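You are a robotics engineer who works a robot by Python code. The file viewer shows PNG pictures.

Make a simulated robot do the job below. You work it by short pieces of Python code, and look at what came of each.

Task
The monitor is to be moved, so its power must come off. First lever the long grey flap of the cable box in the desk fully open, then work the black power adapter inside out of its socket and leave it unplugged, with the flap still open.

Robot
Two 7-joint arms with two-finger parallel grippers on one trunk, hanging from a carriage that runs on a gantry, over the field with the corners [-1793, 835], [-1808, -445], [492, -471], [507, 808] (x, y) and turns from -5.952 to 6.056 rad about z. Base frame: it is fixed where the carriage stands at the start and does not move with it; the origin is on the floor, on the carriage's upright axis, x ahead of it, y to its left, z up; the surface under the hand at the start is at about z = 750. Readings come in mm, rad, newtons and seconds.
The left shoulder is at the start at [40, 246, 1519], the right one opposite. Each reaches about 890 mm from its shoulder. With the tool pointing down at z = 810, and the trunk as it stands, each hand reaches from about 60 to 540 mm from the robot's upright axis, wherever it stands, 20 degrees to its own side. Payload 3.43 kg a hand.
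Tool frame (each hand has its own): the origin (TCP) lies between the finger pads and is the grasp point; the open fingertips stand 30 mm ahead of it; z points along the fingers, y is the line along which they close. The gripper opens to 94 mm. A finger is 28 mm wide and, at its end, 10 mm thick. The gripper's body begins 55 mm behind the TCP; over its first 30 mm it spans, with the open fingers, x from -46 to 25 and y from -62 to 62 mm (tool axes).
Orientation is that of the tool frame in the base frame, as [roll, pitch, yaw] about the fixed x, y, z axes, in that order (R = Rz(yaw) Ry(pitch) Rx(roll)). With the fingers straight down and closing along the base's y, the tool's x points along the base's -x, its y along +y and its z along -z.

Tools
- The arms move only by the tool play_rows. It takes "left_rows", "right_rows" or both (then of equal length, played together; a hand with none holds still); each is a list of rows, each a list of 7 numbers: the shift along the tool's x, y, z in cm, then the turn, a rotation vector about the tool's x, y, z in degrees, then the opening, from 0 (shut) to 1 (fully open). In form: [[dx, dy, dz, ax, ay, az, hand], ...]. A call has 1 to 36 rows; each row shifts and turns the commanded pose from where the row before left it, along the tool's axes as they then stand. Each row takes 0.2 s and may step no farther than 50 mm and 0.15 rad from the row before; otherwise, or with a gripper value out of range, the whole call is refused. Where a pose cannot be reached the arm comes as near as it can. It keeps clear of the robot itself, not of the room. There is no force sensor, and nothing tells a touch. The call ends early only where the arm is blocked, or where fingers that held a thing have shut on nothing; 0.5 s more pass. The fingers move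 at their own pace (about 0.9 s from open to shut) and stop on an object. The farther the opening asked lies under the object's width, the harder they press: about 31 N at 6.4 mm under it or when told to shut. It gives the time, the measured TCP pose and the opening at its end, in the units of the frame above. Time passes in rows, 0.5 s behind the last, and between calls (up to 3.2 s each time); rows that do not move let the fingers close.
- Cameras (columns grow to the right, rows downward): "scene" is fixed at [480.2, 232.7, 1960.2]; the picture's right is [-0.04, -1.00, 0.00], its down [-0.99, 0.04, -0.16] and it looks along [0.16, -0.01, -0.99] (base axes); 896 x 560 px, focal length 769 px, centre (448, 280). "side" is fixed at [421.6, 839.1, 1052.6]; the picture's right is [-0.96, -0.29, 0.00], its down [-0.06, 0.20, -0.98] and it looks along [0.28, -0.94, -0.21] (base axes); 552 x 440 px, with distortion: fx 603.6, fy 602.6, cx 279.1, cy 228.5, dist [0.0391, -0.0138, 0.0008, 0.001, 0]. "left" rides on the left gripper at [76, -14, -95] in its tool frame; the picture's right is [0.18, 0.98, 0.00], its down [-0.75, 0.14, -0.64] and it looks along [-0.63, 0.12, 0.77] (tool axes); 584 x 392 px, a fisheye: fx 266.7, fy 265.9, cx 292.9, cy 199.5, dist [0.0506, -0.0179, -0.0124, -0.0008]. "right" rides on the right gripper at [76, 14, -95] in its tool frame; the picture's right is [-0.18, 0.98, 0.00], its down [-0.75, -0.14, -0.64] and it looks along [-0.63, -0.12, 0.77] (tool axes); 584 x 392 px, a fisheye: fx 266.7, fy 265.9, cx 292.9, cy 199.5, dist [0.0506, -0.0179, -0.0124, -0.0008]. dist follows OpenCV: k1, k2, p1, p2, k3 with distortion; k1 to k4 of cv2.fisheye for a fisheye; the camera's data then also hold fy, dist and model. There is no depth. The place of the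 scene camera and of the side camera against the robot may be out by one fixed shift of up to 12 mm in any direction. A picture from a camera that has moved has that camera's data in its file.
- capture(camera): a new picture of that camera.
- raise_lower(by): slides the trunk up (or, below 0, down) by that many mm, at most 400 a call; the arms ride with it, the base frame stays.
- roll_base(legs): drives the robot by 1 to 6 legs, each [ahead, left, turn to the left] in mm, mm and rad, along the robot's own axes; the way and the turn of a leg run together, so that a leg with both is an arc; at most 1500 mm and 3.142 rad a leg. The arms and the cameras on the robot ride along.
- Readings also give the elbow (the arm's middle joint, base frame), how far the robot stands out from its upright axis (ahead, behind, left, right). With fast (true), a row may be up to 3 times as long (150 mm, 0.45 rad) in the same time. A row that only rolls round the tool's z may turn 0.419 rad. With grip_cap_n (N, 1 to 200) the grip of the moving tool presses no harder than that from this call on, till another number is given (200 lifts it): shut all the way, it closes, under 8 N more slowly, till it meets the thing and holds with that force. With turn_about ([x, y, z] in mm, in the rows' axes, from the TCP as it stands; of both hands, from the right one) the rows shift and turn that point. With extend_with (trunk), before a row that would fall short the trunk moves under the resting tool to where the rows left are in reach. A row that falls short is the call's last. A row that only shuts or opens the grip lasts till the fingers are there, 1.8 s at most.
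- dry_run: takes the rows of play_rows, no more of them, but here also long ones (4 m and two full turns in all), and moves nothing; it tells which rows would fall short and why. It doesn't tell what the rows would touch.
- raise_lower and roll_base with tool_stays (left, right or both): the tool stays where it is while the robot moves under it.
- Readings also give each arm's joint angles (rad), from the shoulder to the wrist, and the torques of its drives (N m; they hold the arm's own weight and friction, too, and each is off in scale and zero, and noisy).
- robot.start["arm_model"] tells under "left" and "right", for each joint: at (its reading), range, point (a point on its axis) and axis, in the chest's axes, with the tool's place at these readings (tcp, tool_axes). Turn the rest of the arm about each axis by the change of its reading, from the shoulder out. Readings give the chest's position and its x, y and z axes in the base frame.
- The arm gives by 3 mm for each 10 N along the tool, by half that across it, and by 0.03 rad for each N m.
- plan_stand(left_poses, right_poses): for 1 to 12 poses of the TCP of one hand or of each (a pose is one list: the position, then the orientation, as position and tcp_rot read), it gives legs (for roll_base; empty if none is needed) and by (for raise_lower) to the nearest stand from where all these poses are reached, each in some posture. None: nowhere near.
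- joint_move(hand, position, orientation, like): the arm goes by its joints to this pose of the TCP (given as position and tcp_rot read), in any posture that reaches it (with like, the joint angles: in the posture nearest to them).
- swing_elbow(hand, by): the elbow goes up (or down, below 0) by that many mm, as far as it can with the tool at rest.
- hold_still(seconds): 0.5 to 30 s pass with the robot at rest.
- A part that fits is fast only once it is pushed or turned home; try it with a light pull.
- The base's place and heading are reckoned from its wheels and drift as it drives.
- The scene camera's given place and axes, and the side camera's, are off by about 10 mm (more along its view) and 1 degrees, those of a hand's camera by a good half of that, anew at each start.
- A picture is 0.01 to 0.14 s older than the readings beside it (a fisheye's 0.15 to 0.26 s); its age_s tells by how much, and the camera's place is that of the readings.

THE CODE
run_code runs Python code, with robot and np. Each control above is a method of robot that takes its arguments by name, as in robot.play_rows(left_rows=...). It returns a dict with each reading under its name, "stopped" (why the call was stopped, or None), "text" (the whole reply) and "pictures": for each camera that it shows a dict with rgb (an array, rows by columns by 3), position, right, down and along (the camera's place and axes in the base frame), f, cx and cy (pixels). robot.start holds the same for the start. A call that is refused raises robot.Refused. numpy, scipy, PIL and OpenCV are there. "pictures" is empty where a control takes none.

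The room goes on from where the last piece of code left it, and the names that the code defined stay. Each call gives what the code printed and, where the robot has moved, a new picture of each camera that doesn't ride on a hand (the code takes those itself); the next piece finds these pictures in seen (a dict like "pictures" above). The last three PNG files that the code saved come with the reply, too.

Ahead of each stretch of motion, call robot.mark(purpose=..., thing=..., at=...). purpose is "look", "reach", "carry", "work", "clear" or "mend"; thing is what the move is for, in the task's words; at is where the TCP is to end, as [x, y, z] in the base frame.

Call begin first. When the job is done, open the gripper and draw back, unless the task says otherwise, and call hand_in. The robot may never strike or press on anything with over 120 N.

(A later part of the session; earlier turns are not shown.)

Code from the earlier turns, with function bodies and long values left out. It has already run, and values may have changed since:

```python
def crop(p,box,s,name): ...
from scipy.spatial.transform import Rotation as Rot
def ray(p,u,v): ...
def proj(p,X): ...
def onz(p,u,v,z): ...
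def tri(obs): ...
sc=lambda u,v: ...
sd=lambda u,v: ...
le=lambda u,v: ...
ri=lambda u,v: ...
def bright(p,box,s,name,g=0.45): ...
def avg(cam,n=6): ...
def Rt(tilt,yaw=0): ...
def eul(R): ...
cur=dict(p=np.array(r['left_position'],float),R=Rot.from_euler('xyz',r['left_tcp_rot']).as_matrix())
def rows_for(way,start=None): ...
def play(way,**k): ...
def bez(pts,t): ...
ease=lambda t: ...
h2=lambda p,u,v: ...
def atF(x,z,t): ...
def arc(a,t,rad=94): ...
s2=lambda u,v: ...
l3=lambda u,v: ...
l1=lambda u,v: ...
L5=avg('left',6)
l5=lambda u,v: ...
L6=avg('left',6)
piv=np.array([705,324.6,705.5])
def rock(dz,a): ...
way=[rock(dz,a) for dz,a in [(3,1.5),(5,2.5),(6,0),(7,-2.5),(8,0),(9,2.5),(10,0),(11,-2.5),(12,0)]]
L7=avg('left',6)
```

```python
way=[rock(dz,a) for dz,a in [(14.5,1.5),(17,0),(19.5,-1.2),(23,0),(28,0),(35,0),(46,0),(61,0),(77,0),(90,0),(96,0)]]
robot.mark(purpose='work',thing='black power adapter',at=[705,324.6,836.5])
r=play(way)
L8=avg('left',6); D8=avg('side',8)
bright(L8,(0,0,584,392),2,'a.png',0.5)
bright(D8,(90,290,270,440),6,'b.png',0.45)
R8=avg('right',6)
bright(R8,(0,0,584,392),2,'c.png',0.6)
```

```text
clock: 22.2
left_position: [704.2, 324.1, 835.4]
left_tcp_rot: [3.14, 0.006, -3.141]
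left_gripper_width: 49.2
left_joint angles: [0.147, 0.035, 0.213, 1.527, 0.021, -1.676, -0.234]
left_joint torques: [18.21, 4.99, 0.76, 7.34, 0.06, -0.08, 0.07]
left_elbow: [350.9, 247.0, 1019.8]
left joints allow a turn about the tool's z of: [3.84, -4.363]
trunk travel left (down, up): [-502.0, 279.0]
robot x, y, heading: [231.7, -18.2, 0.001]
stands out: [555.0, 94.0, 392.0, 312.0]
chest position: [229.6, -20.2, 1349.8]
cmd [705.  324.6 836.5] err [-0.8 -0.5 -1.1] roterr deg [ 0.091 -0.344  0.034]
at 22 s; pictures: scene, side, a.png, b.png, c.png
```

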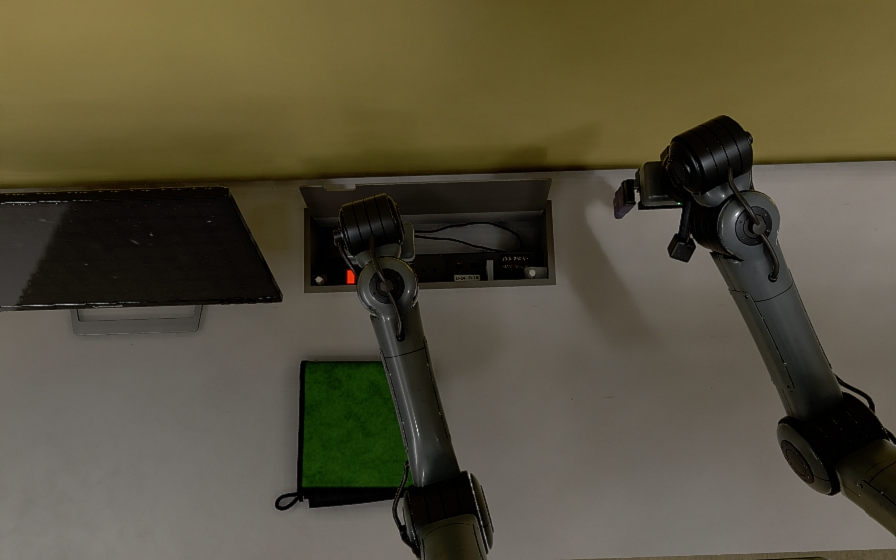

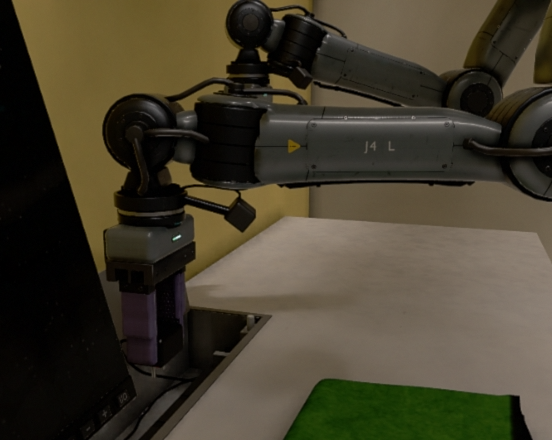

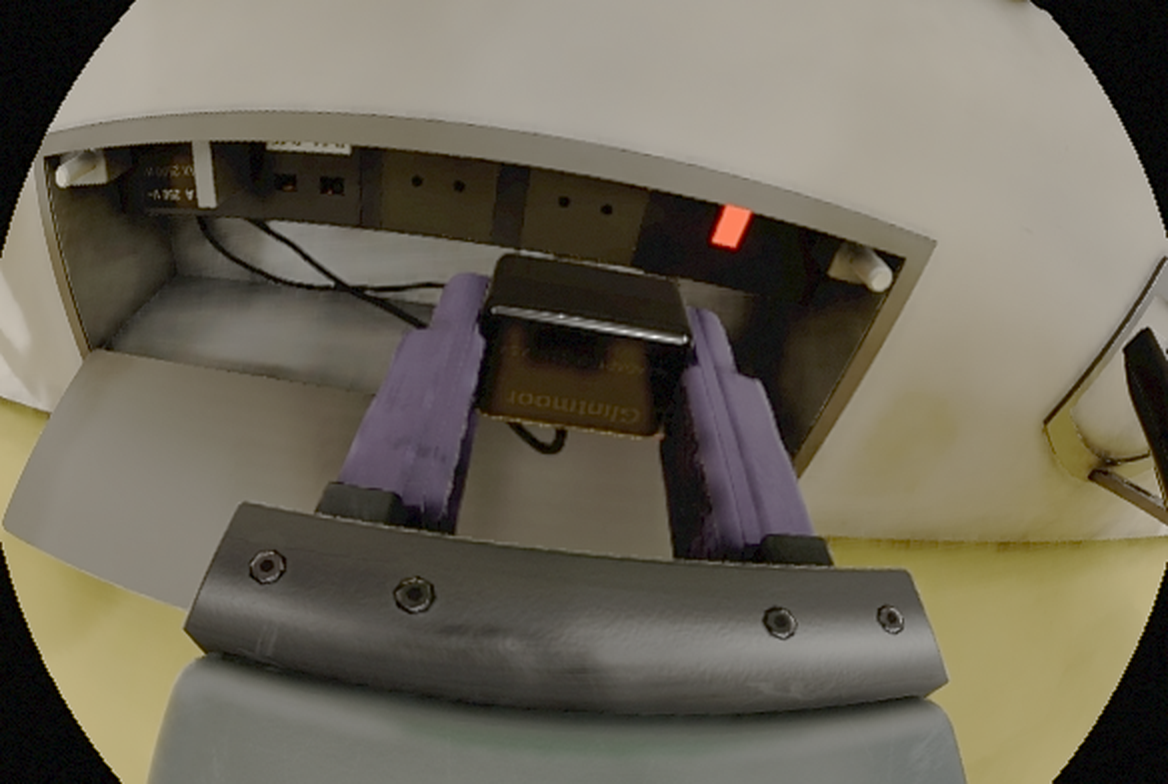

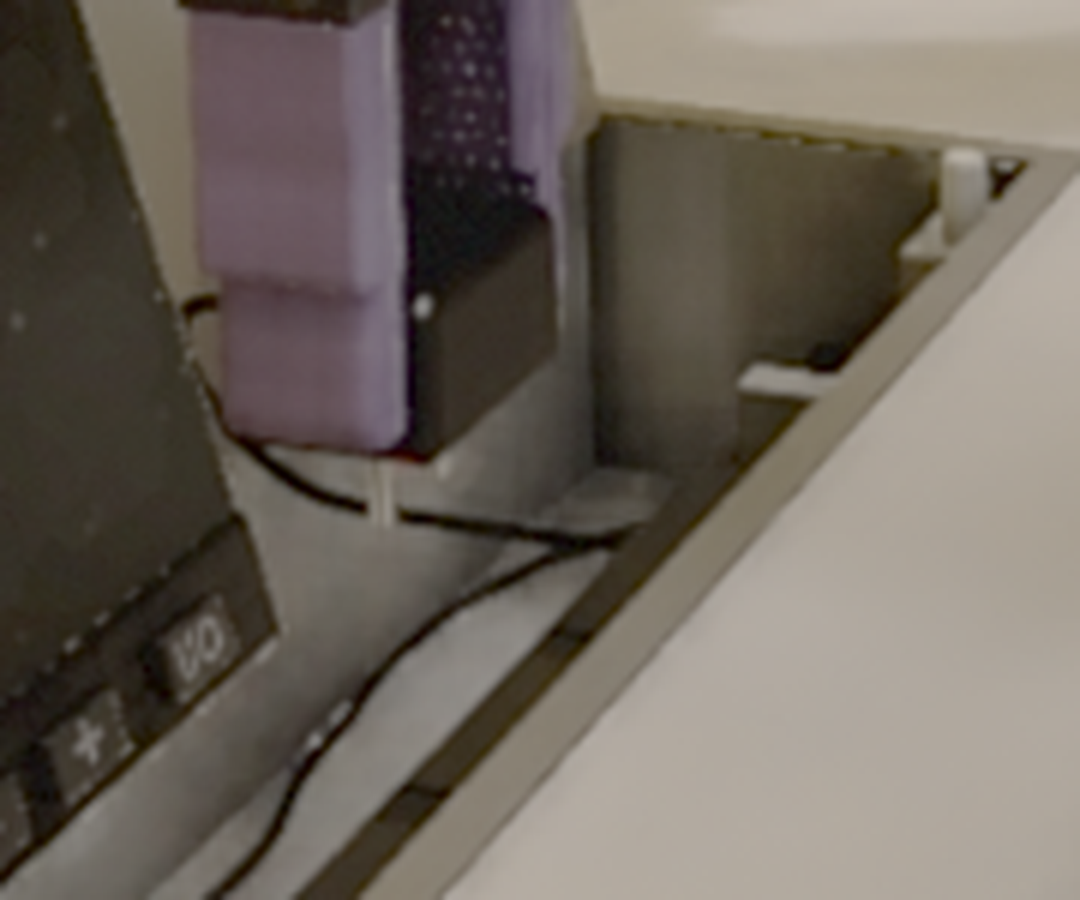

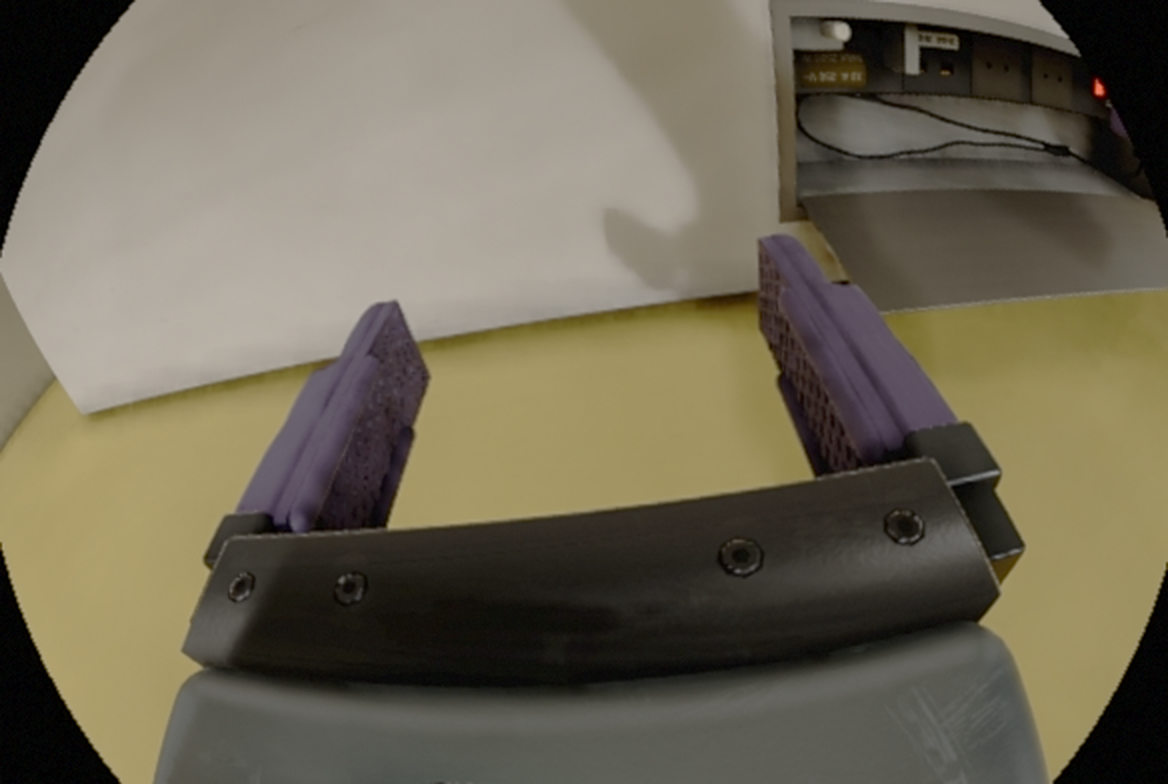

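```python
T=np.array(r['left_position']);Rm=Rot.from_euler('xyz',r['left_tcp_rot']).as_matrix()
tool=lambda X:(Rm.T@(np.array(X)-T)).round(1)
print('top front',tool(onz(*h2(L8,590,325),T[2]-6)),'top back',tool(onz(*h2(L8,570,427),T[2]-6)))
for h in (30,33,36): print('bottom front',tool(onz(*h2(L8,592,263),T[2]-h)))
d8=lambda u,v:(D8,90+u/6-.5,290+v/6-.5)
def ony(o,y):
    a,d=ray(*o); return a+d*(y-a[1])/d[1]
for n,uv,dy in [('pin tip',(385,530),9.5),('pin2',(445,476),-9.5),('body FL bottom',(432,461),25),('body FL top',(426,303),25),('FR bottom',(556,350),-25),('FR top',(552,210),-25),('finger outer back',(228,438),35),('finger outer front',(372,455),35)]:
    print(n,tool(ony(d8(*uv),T[1]+dy)))
```

```text
top front [12.7 -2.   5.9] top back [-19.4  -1.2   6.1]
bottom front [17.  -2.2 29.9]
bottom front [15.6 -1.9 32.9]
bottom front [14.3 -1.6 35.9]
pin tip [-0.8  9.4 57.4]
pin2 [ 0.5 -9.6 56. ]
body FL bottom [16.7 25.  35.7]
body FL top [16.6 25.   8.6]
FR bottom [ 14.6 -25.1  37.4]
FR top [ 14.6 -25.   11.5]
finger outer back [-14.2  34.9  31.5]
finger outer front [11.6 35.  31. ]
at 22 s; pictures: none, as the robot has not moved
```

```python
n=11
p0=cur['p'].copy()
way=[(bez([p0,[670,270,842],[598,198,838],[598,195,792]],ease(i/n)),Rt(54*ease(min(1,i/(n-1)))),0) for i in range(1,n+1)]
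way+=[(np.array([598,195,z]),Rt(54),0) for z in (787,784,782.3)]
for q,Q,h in way: print(q,q+Q@[76,-14,-95],q+Q@[0,0,56])
d=robot.dry_run(left_rows=rows_for(way))['text'];print(d)
if 'every row' in d:
    robot.mark(purpose='carry',thing='black power adapter',at=[598,195,782.3])
    r=play(way)
    L9=avg('left',6); D9=avg('side',8)
    bright(L9,(0,0,584,392),2,'a.png',0.6)
    bright(D9,(230,270,430,400),6,'b.png',0.55)
```

```text
[698.663 315.093 837.343] [617.074 301.093 927.589] [702.039 315.093 781.445]
[689.137 301.837 838.124] [600.352 287.837 921.301] [697.132 301.837 782.698]
[676.63  285.625 838.396] [579.993 271.625 912.303] [690.114 285.625 784.043]
[661.882 267.613 837.646] [557.64  253.613 900.371] [681.314 267.613 785.126]
[646.139 249.26  835.383] [535.294 235.26  885.526] [671.563 249.26  785.487]
[630.949 232.138 831.245] [515.012 218.138 868.12 ] [662.017 232.138 784.653]
[617.828 217.652 825.122] [498.516 203.652 848.903] [653.875 217.652 782.267]
[607.908 206.757 817.269] [486.819 192.757 829.031] [648.05  206.757 778.222]
[601.642 199.744 808.359] [479.994 185.744 810.05 ] [644.88  199.744 772.772]
[598.684 196.173 799.475] [477.156 182.173 793.829] [643.989 196.173 766.559]
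[598. 195. 792.] [476.472 181.    786.354] [643.305 195.    759.084]
[598 195 787] [476.472 181.    781.354] [643.305 195.    754.084]
[598 195 784] [476.472 181.    778.354] [643.305 195.    751.084]
[598.  195.  782.3] [476.472 181.    776.654] [643.305 195.    749.384]
every row is in reach
clock: 25.2
left_position: [597.8, 194.6, 786.9]
left_tcp_rot: [-3.132, 0.952, -3.133]
left_gripper_width: 49.2
left_joint angles: [-0.569, -0.127, 0.017, 1.796, -0.014, -0.274, -0.12]
left_joint torques: [-3.33, -0.69, 0.21, 3.71, 0.17, -0.74, -0.01]
left_elbow: [113.6, 185.3, 1051.7]
left joints allow a turn about the tool's z of: [3.665, -0.175]
trunk travel left (down, up): [-502.0, 279.0]
robot x, y, heading: [231.7, -18.2, 0.001]
stands out: [555.0, 183.0, 311.0, 312.0]
chest position: [228.9, -18.9, 1350.4]
cmd [598.  195.  782.3] err [-0.2 -0.4  4.6] roterr deg [-0.319 -0.547  0.046]
at 25 s; pictures: scene, side, a.png, b.png
```

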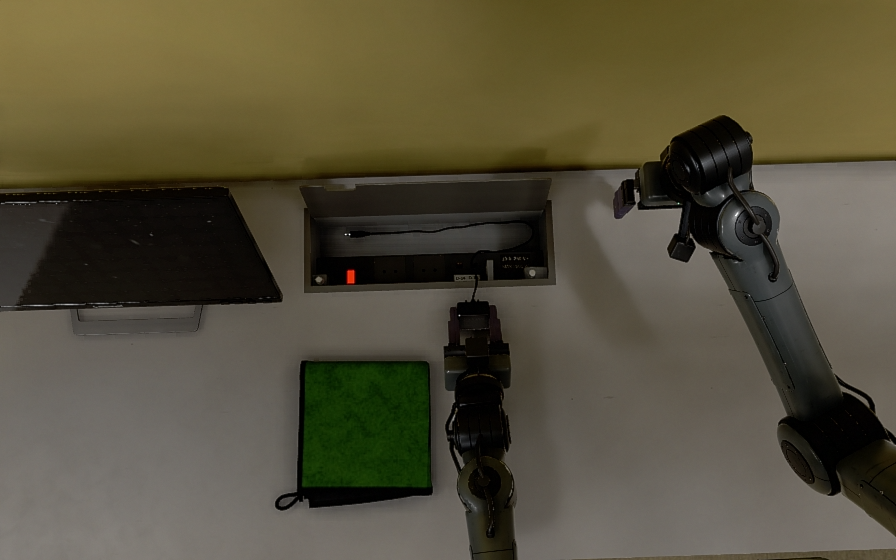

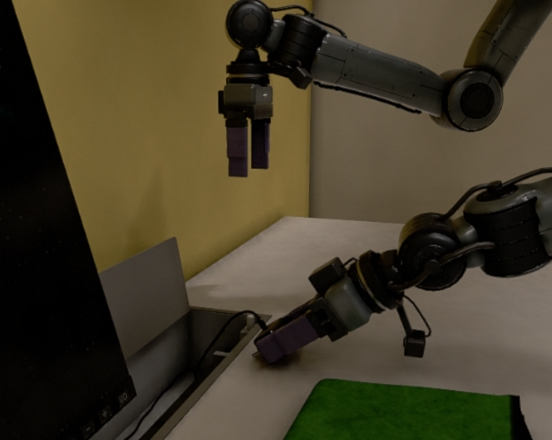

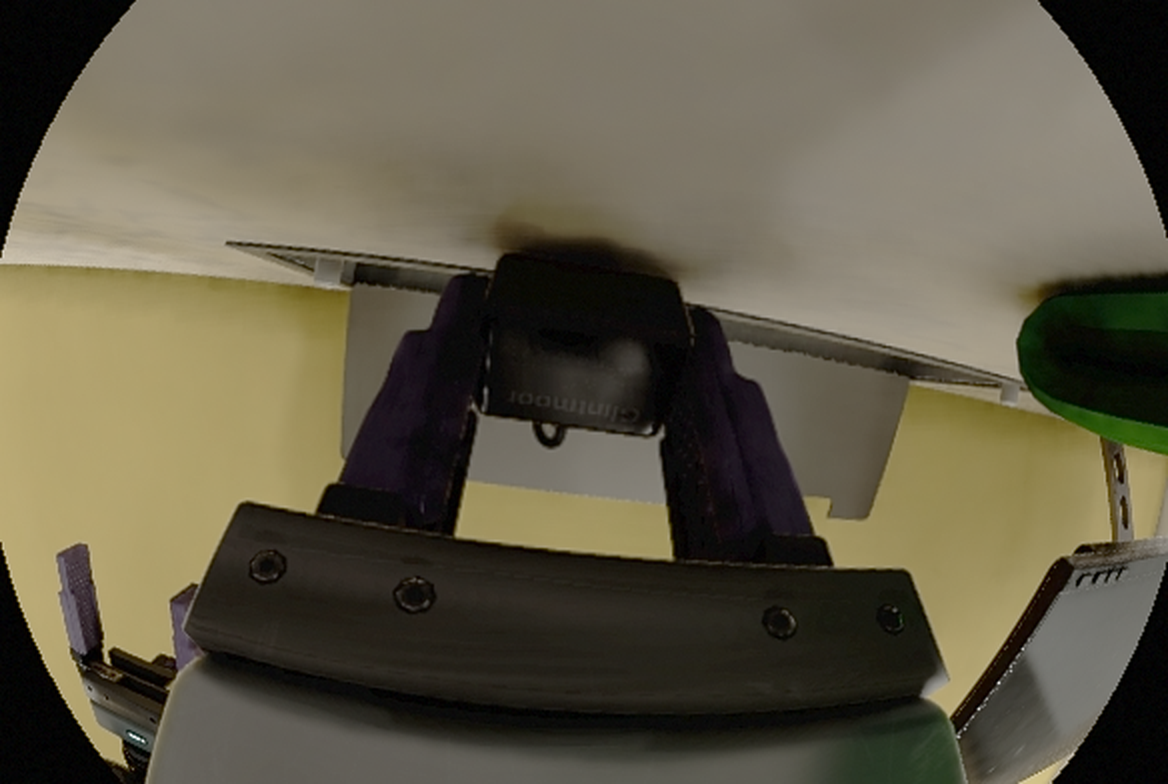

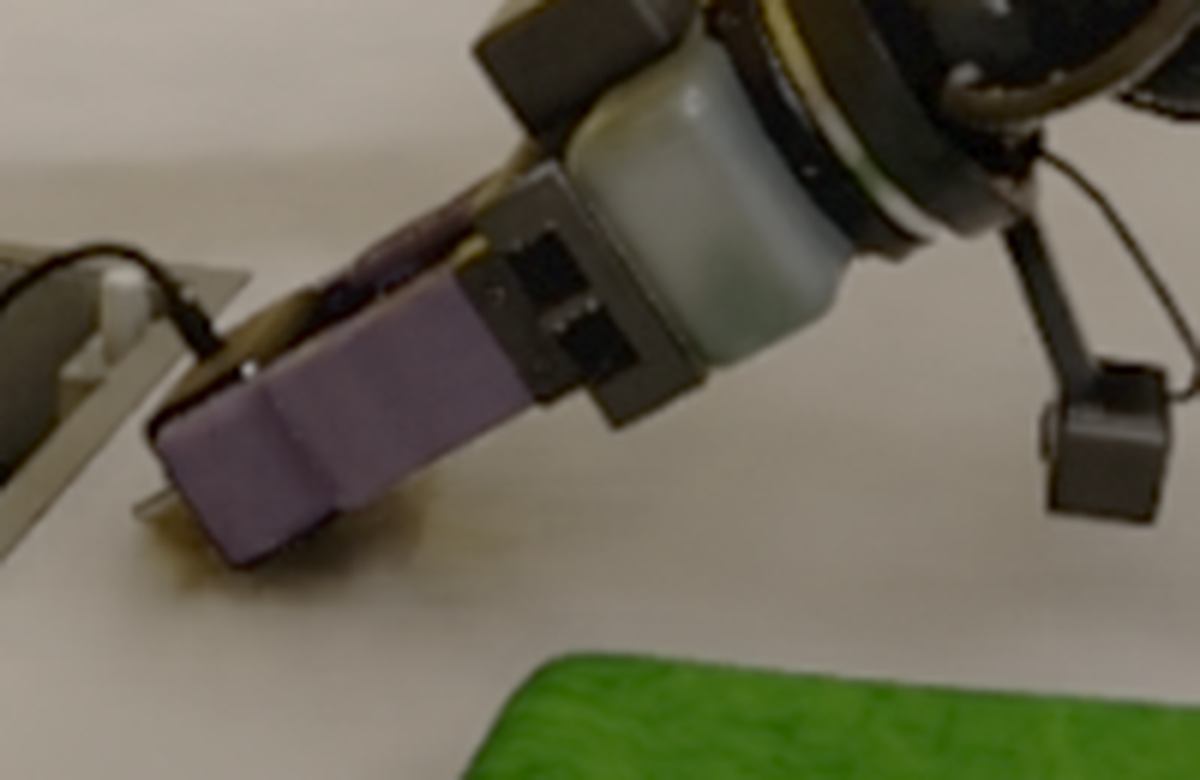

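```python
b=np.array([598,195,786.])
way=[(b,Rt(54),0.5),(b,Rt(54),0.58),(b,Rt(54),0.68),(b+[-1,0,2],Rt(54),0.8)]
n=7
way+=[(bez([b+[-1,0,2],[585,195,825],[555,195,890]],ease(i/n)),Rt(54-24*ease(i/n)),min(1,0.8+0.1*i)) for i in range(1,n+1)]
d=robot.dry_run(left_rows=rows_for(way))['text'];print(d)
if 'every row' in d:
    robot.mark(purpose='clear',thing='black power adapter',at=[555,195,890])
    r=play(way)
    L10=avg('left',4); D10=avg('side',6); S10=avg('scene',6)
    bright(L10,(0,0,584,392),2,'a.png',0.6)
    bright(D10,(70,220,370,440),4,'b.png',0.6)
    bright(S10,(280,160,580,360),4,'c.png',0.6)
```

```text
every row is in reach
clock: 28.5
left_position: [555.4, 194.8, 890.0]
left_tcp_rot: [-3.141, 0.524, -3.14]
left_gripper_width: 93.4
left_joint angles: [-0.609, -0.066, -0.169, 2.269, 0.415, -1.108, -0.363]
left_joint torques: [0.37, -2.3, -0.42, 7.52, -0.44, 0.42, 0.1]
left_elbow: [101.1, 198.2, 1053.6]
left joints allow a turn about the tool's z of: [5.76, -0.175]
trunk travel left (down, up): [-502.0, 279.0]
robot x, y, heading: [231.7, -18.2, 0.001]
stands out: [555.0, 196.0, 307.0, 312.0]
chest position: [230.5, -18.9, 1348.9]
cmd [555. 195. 890.] err [ 0.4 -0.2  0. ] roterr deg [-0.029 -0.023  0.074]
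at 28 s; pictures: scene, side, a.png, b.png, c.png
```

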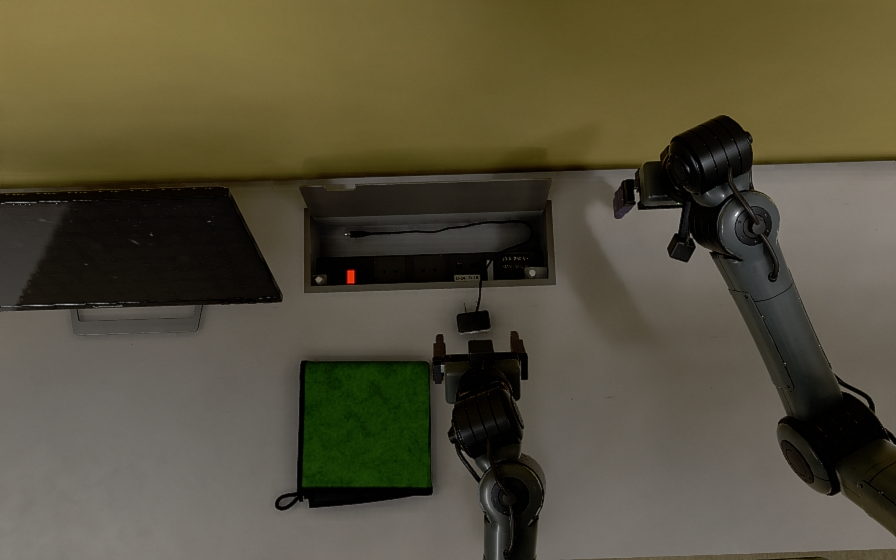

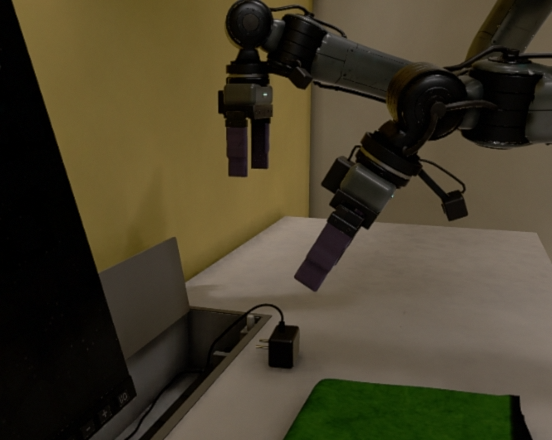

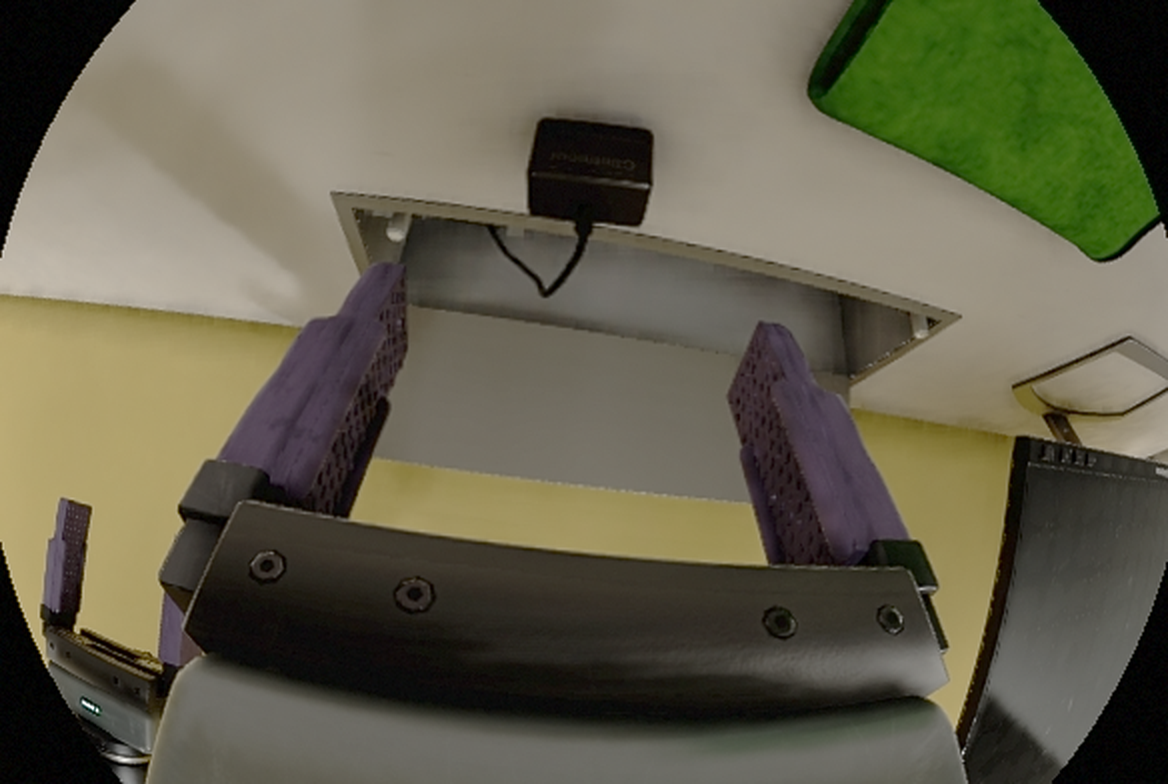

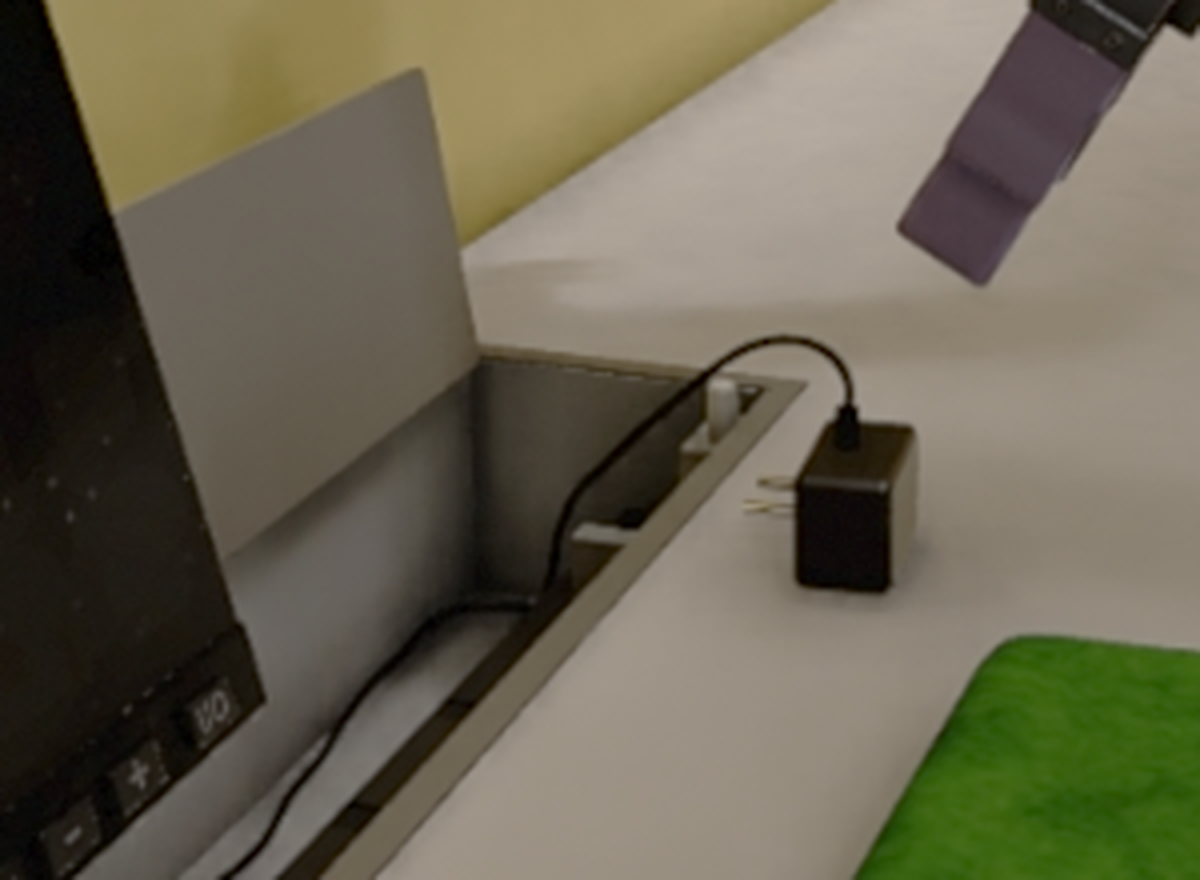

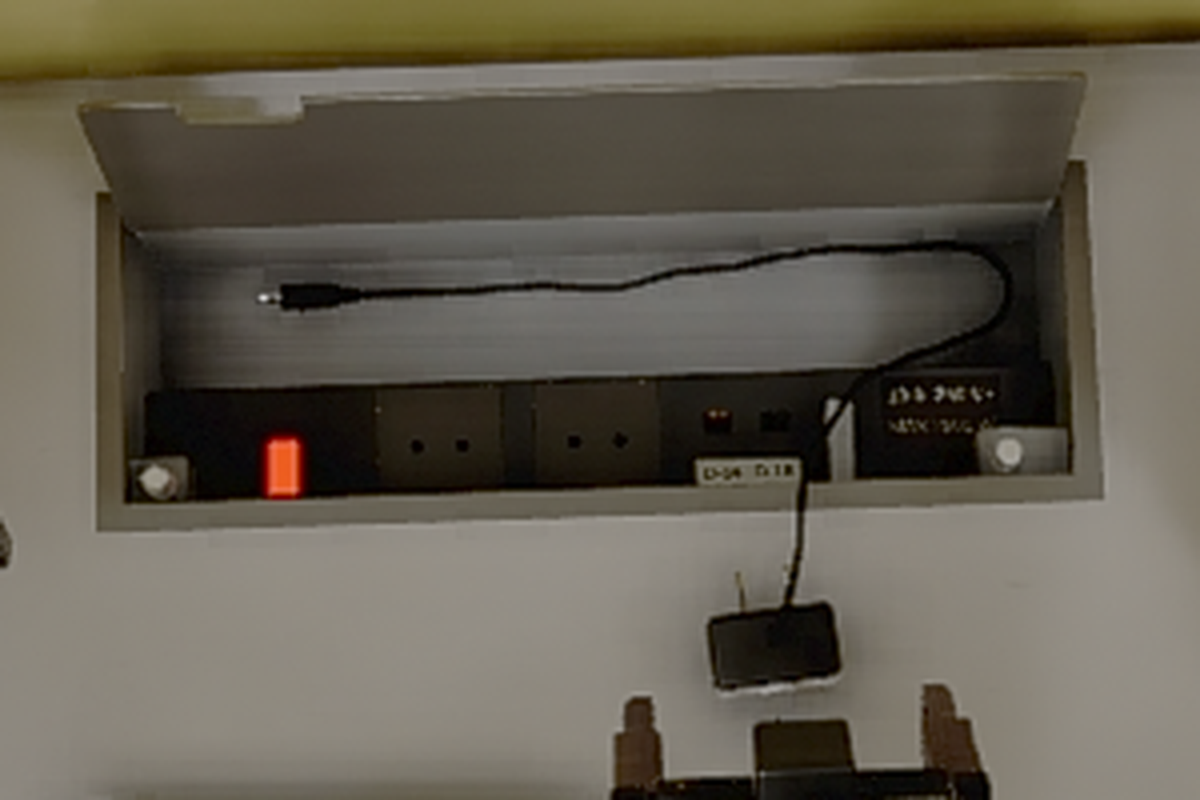

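Request:
hand_in()

```text
Handed in.
```

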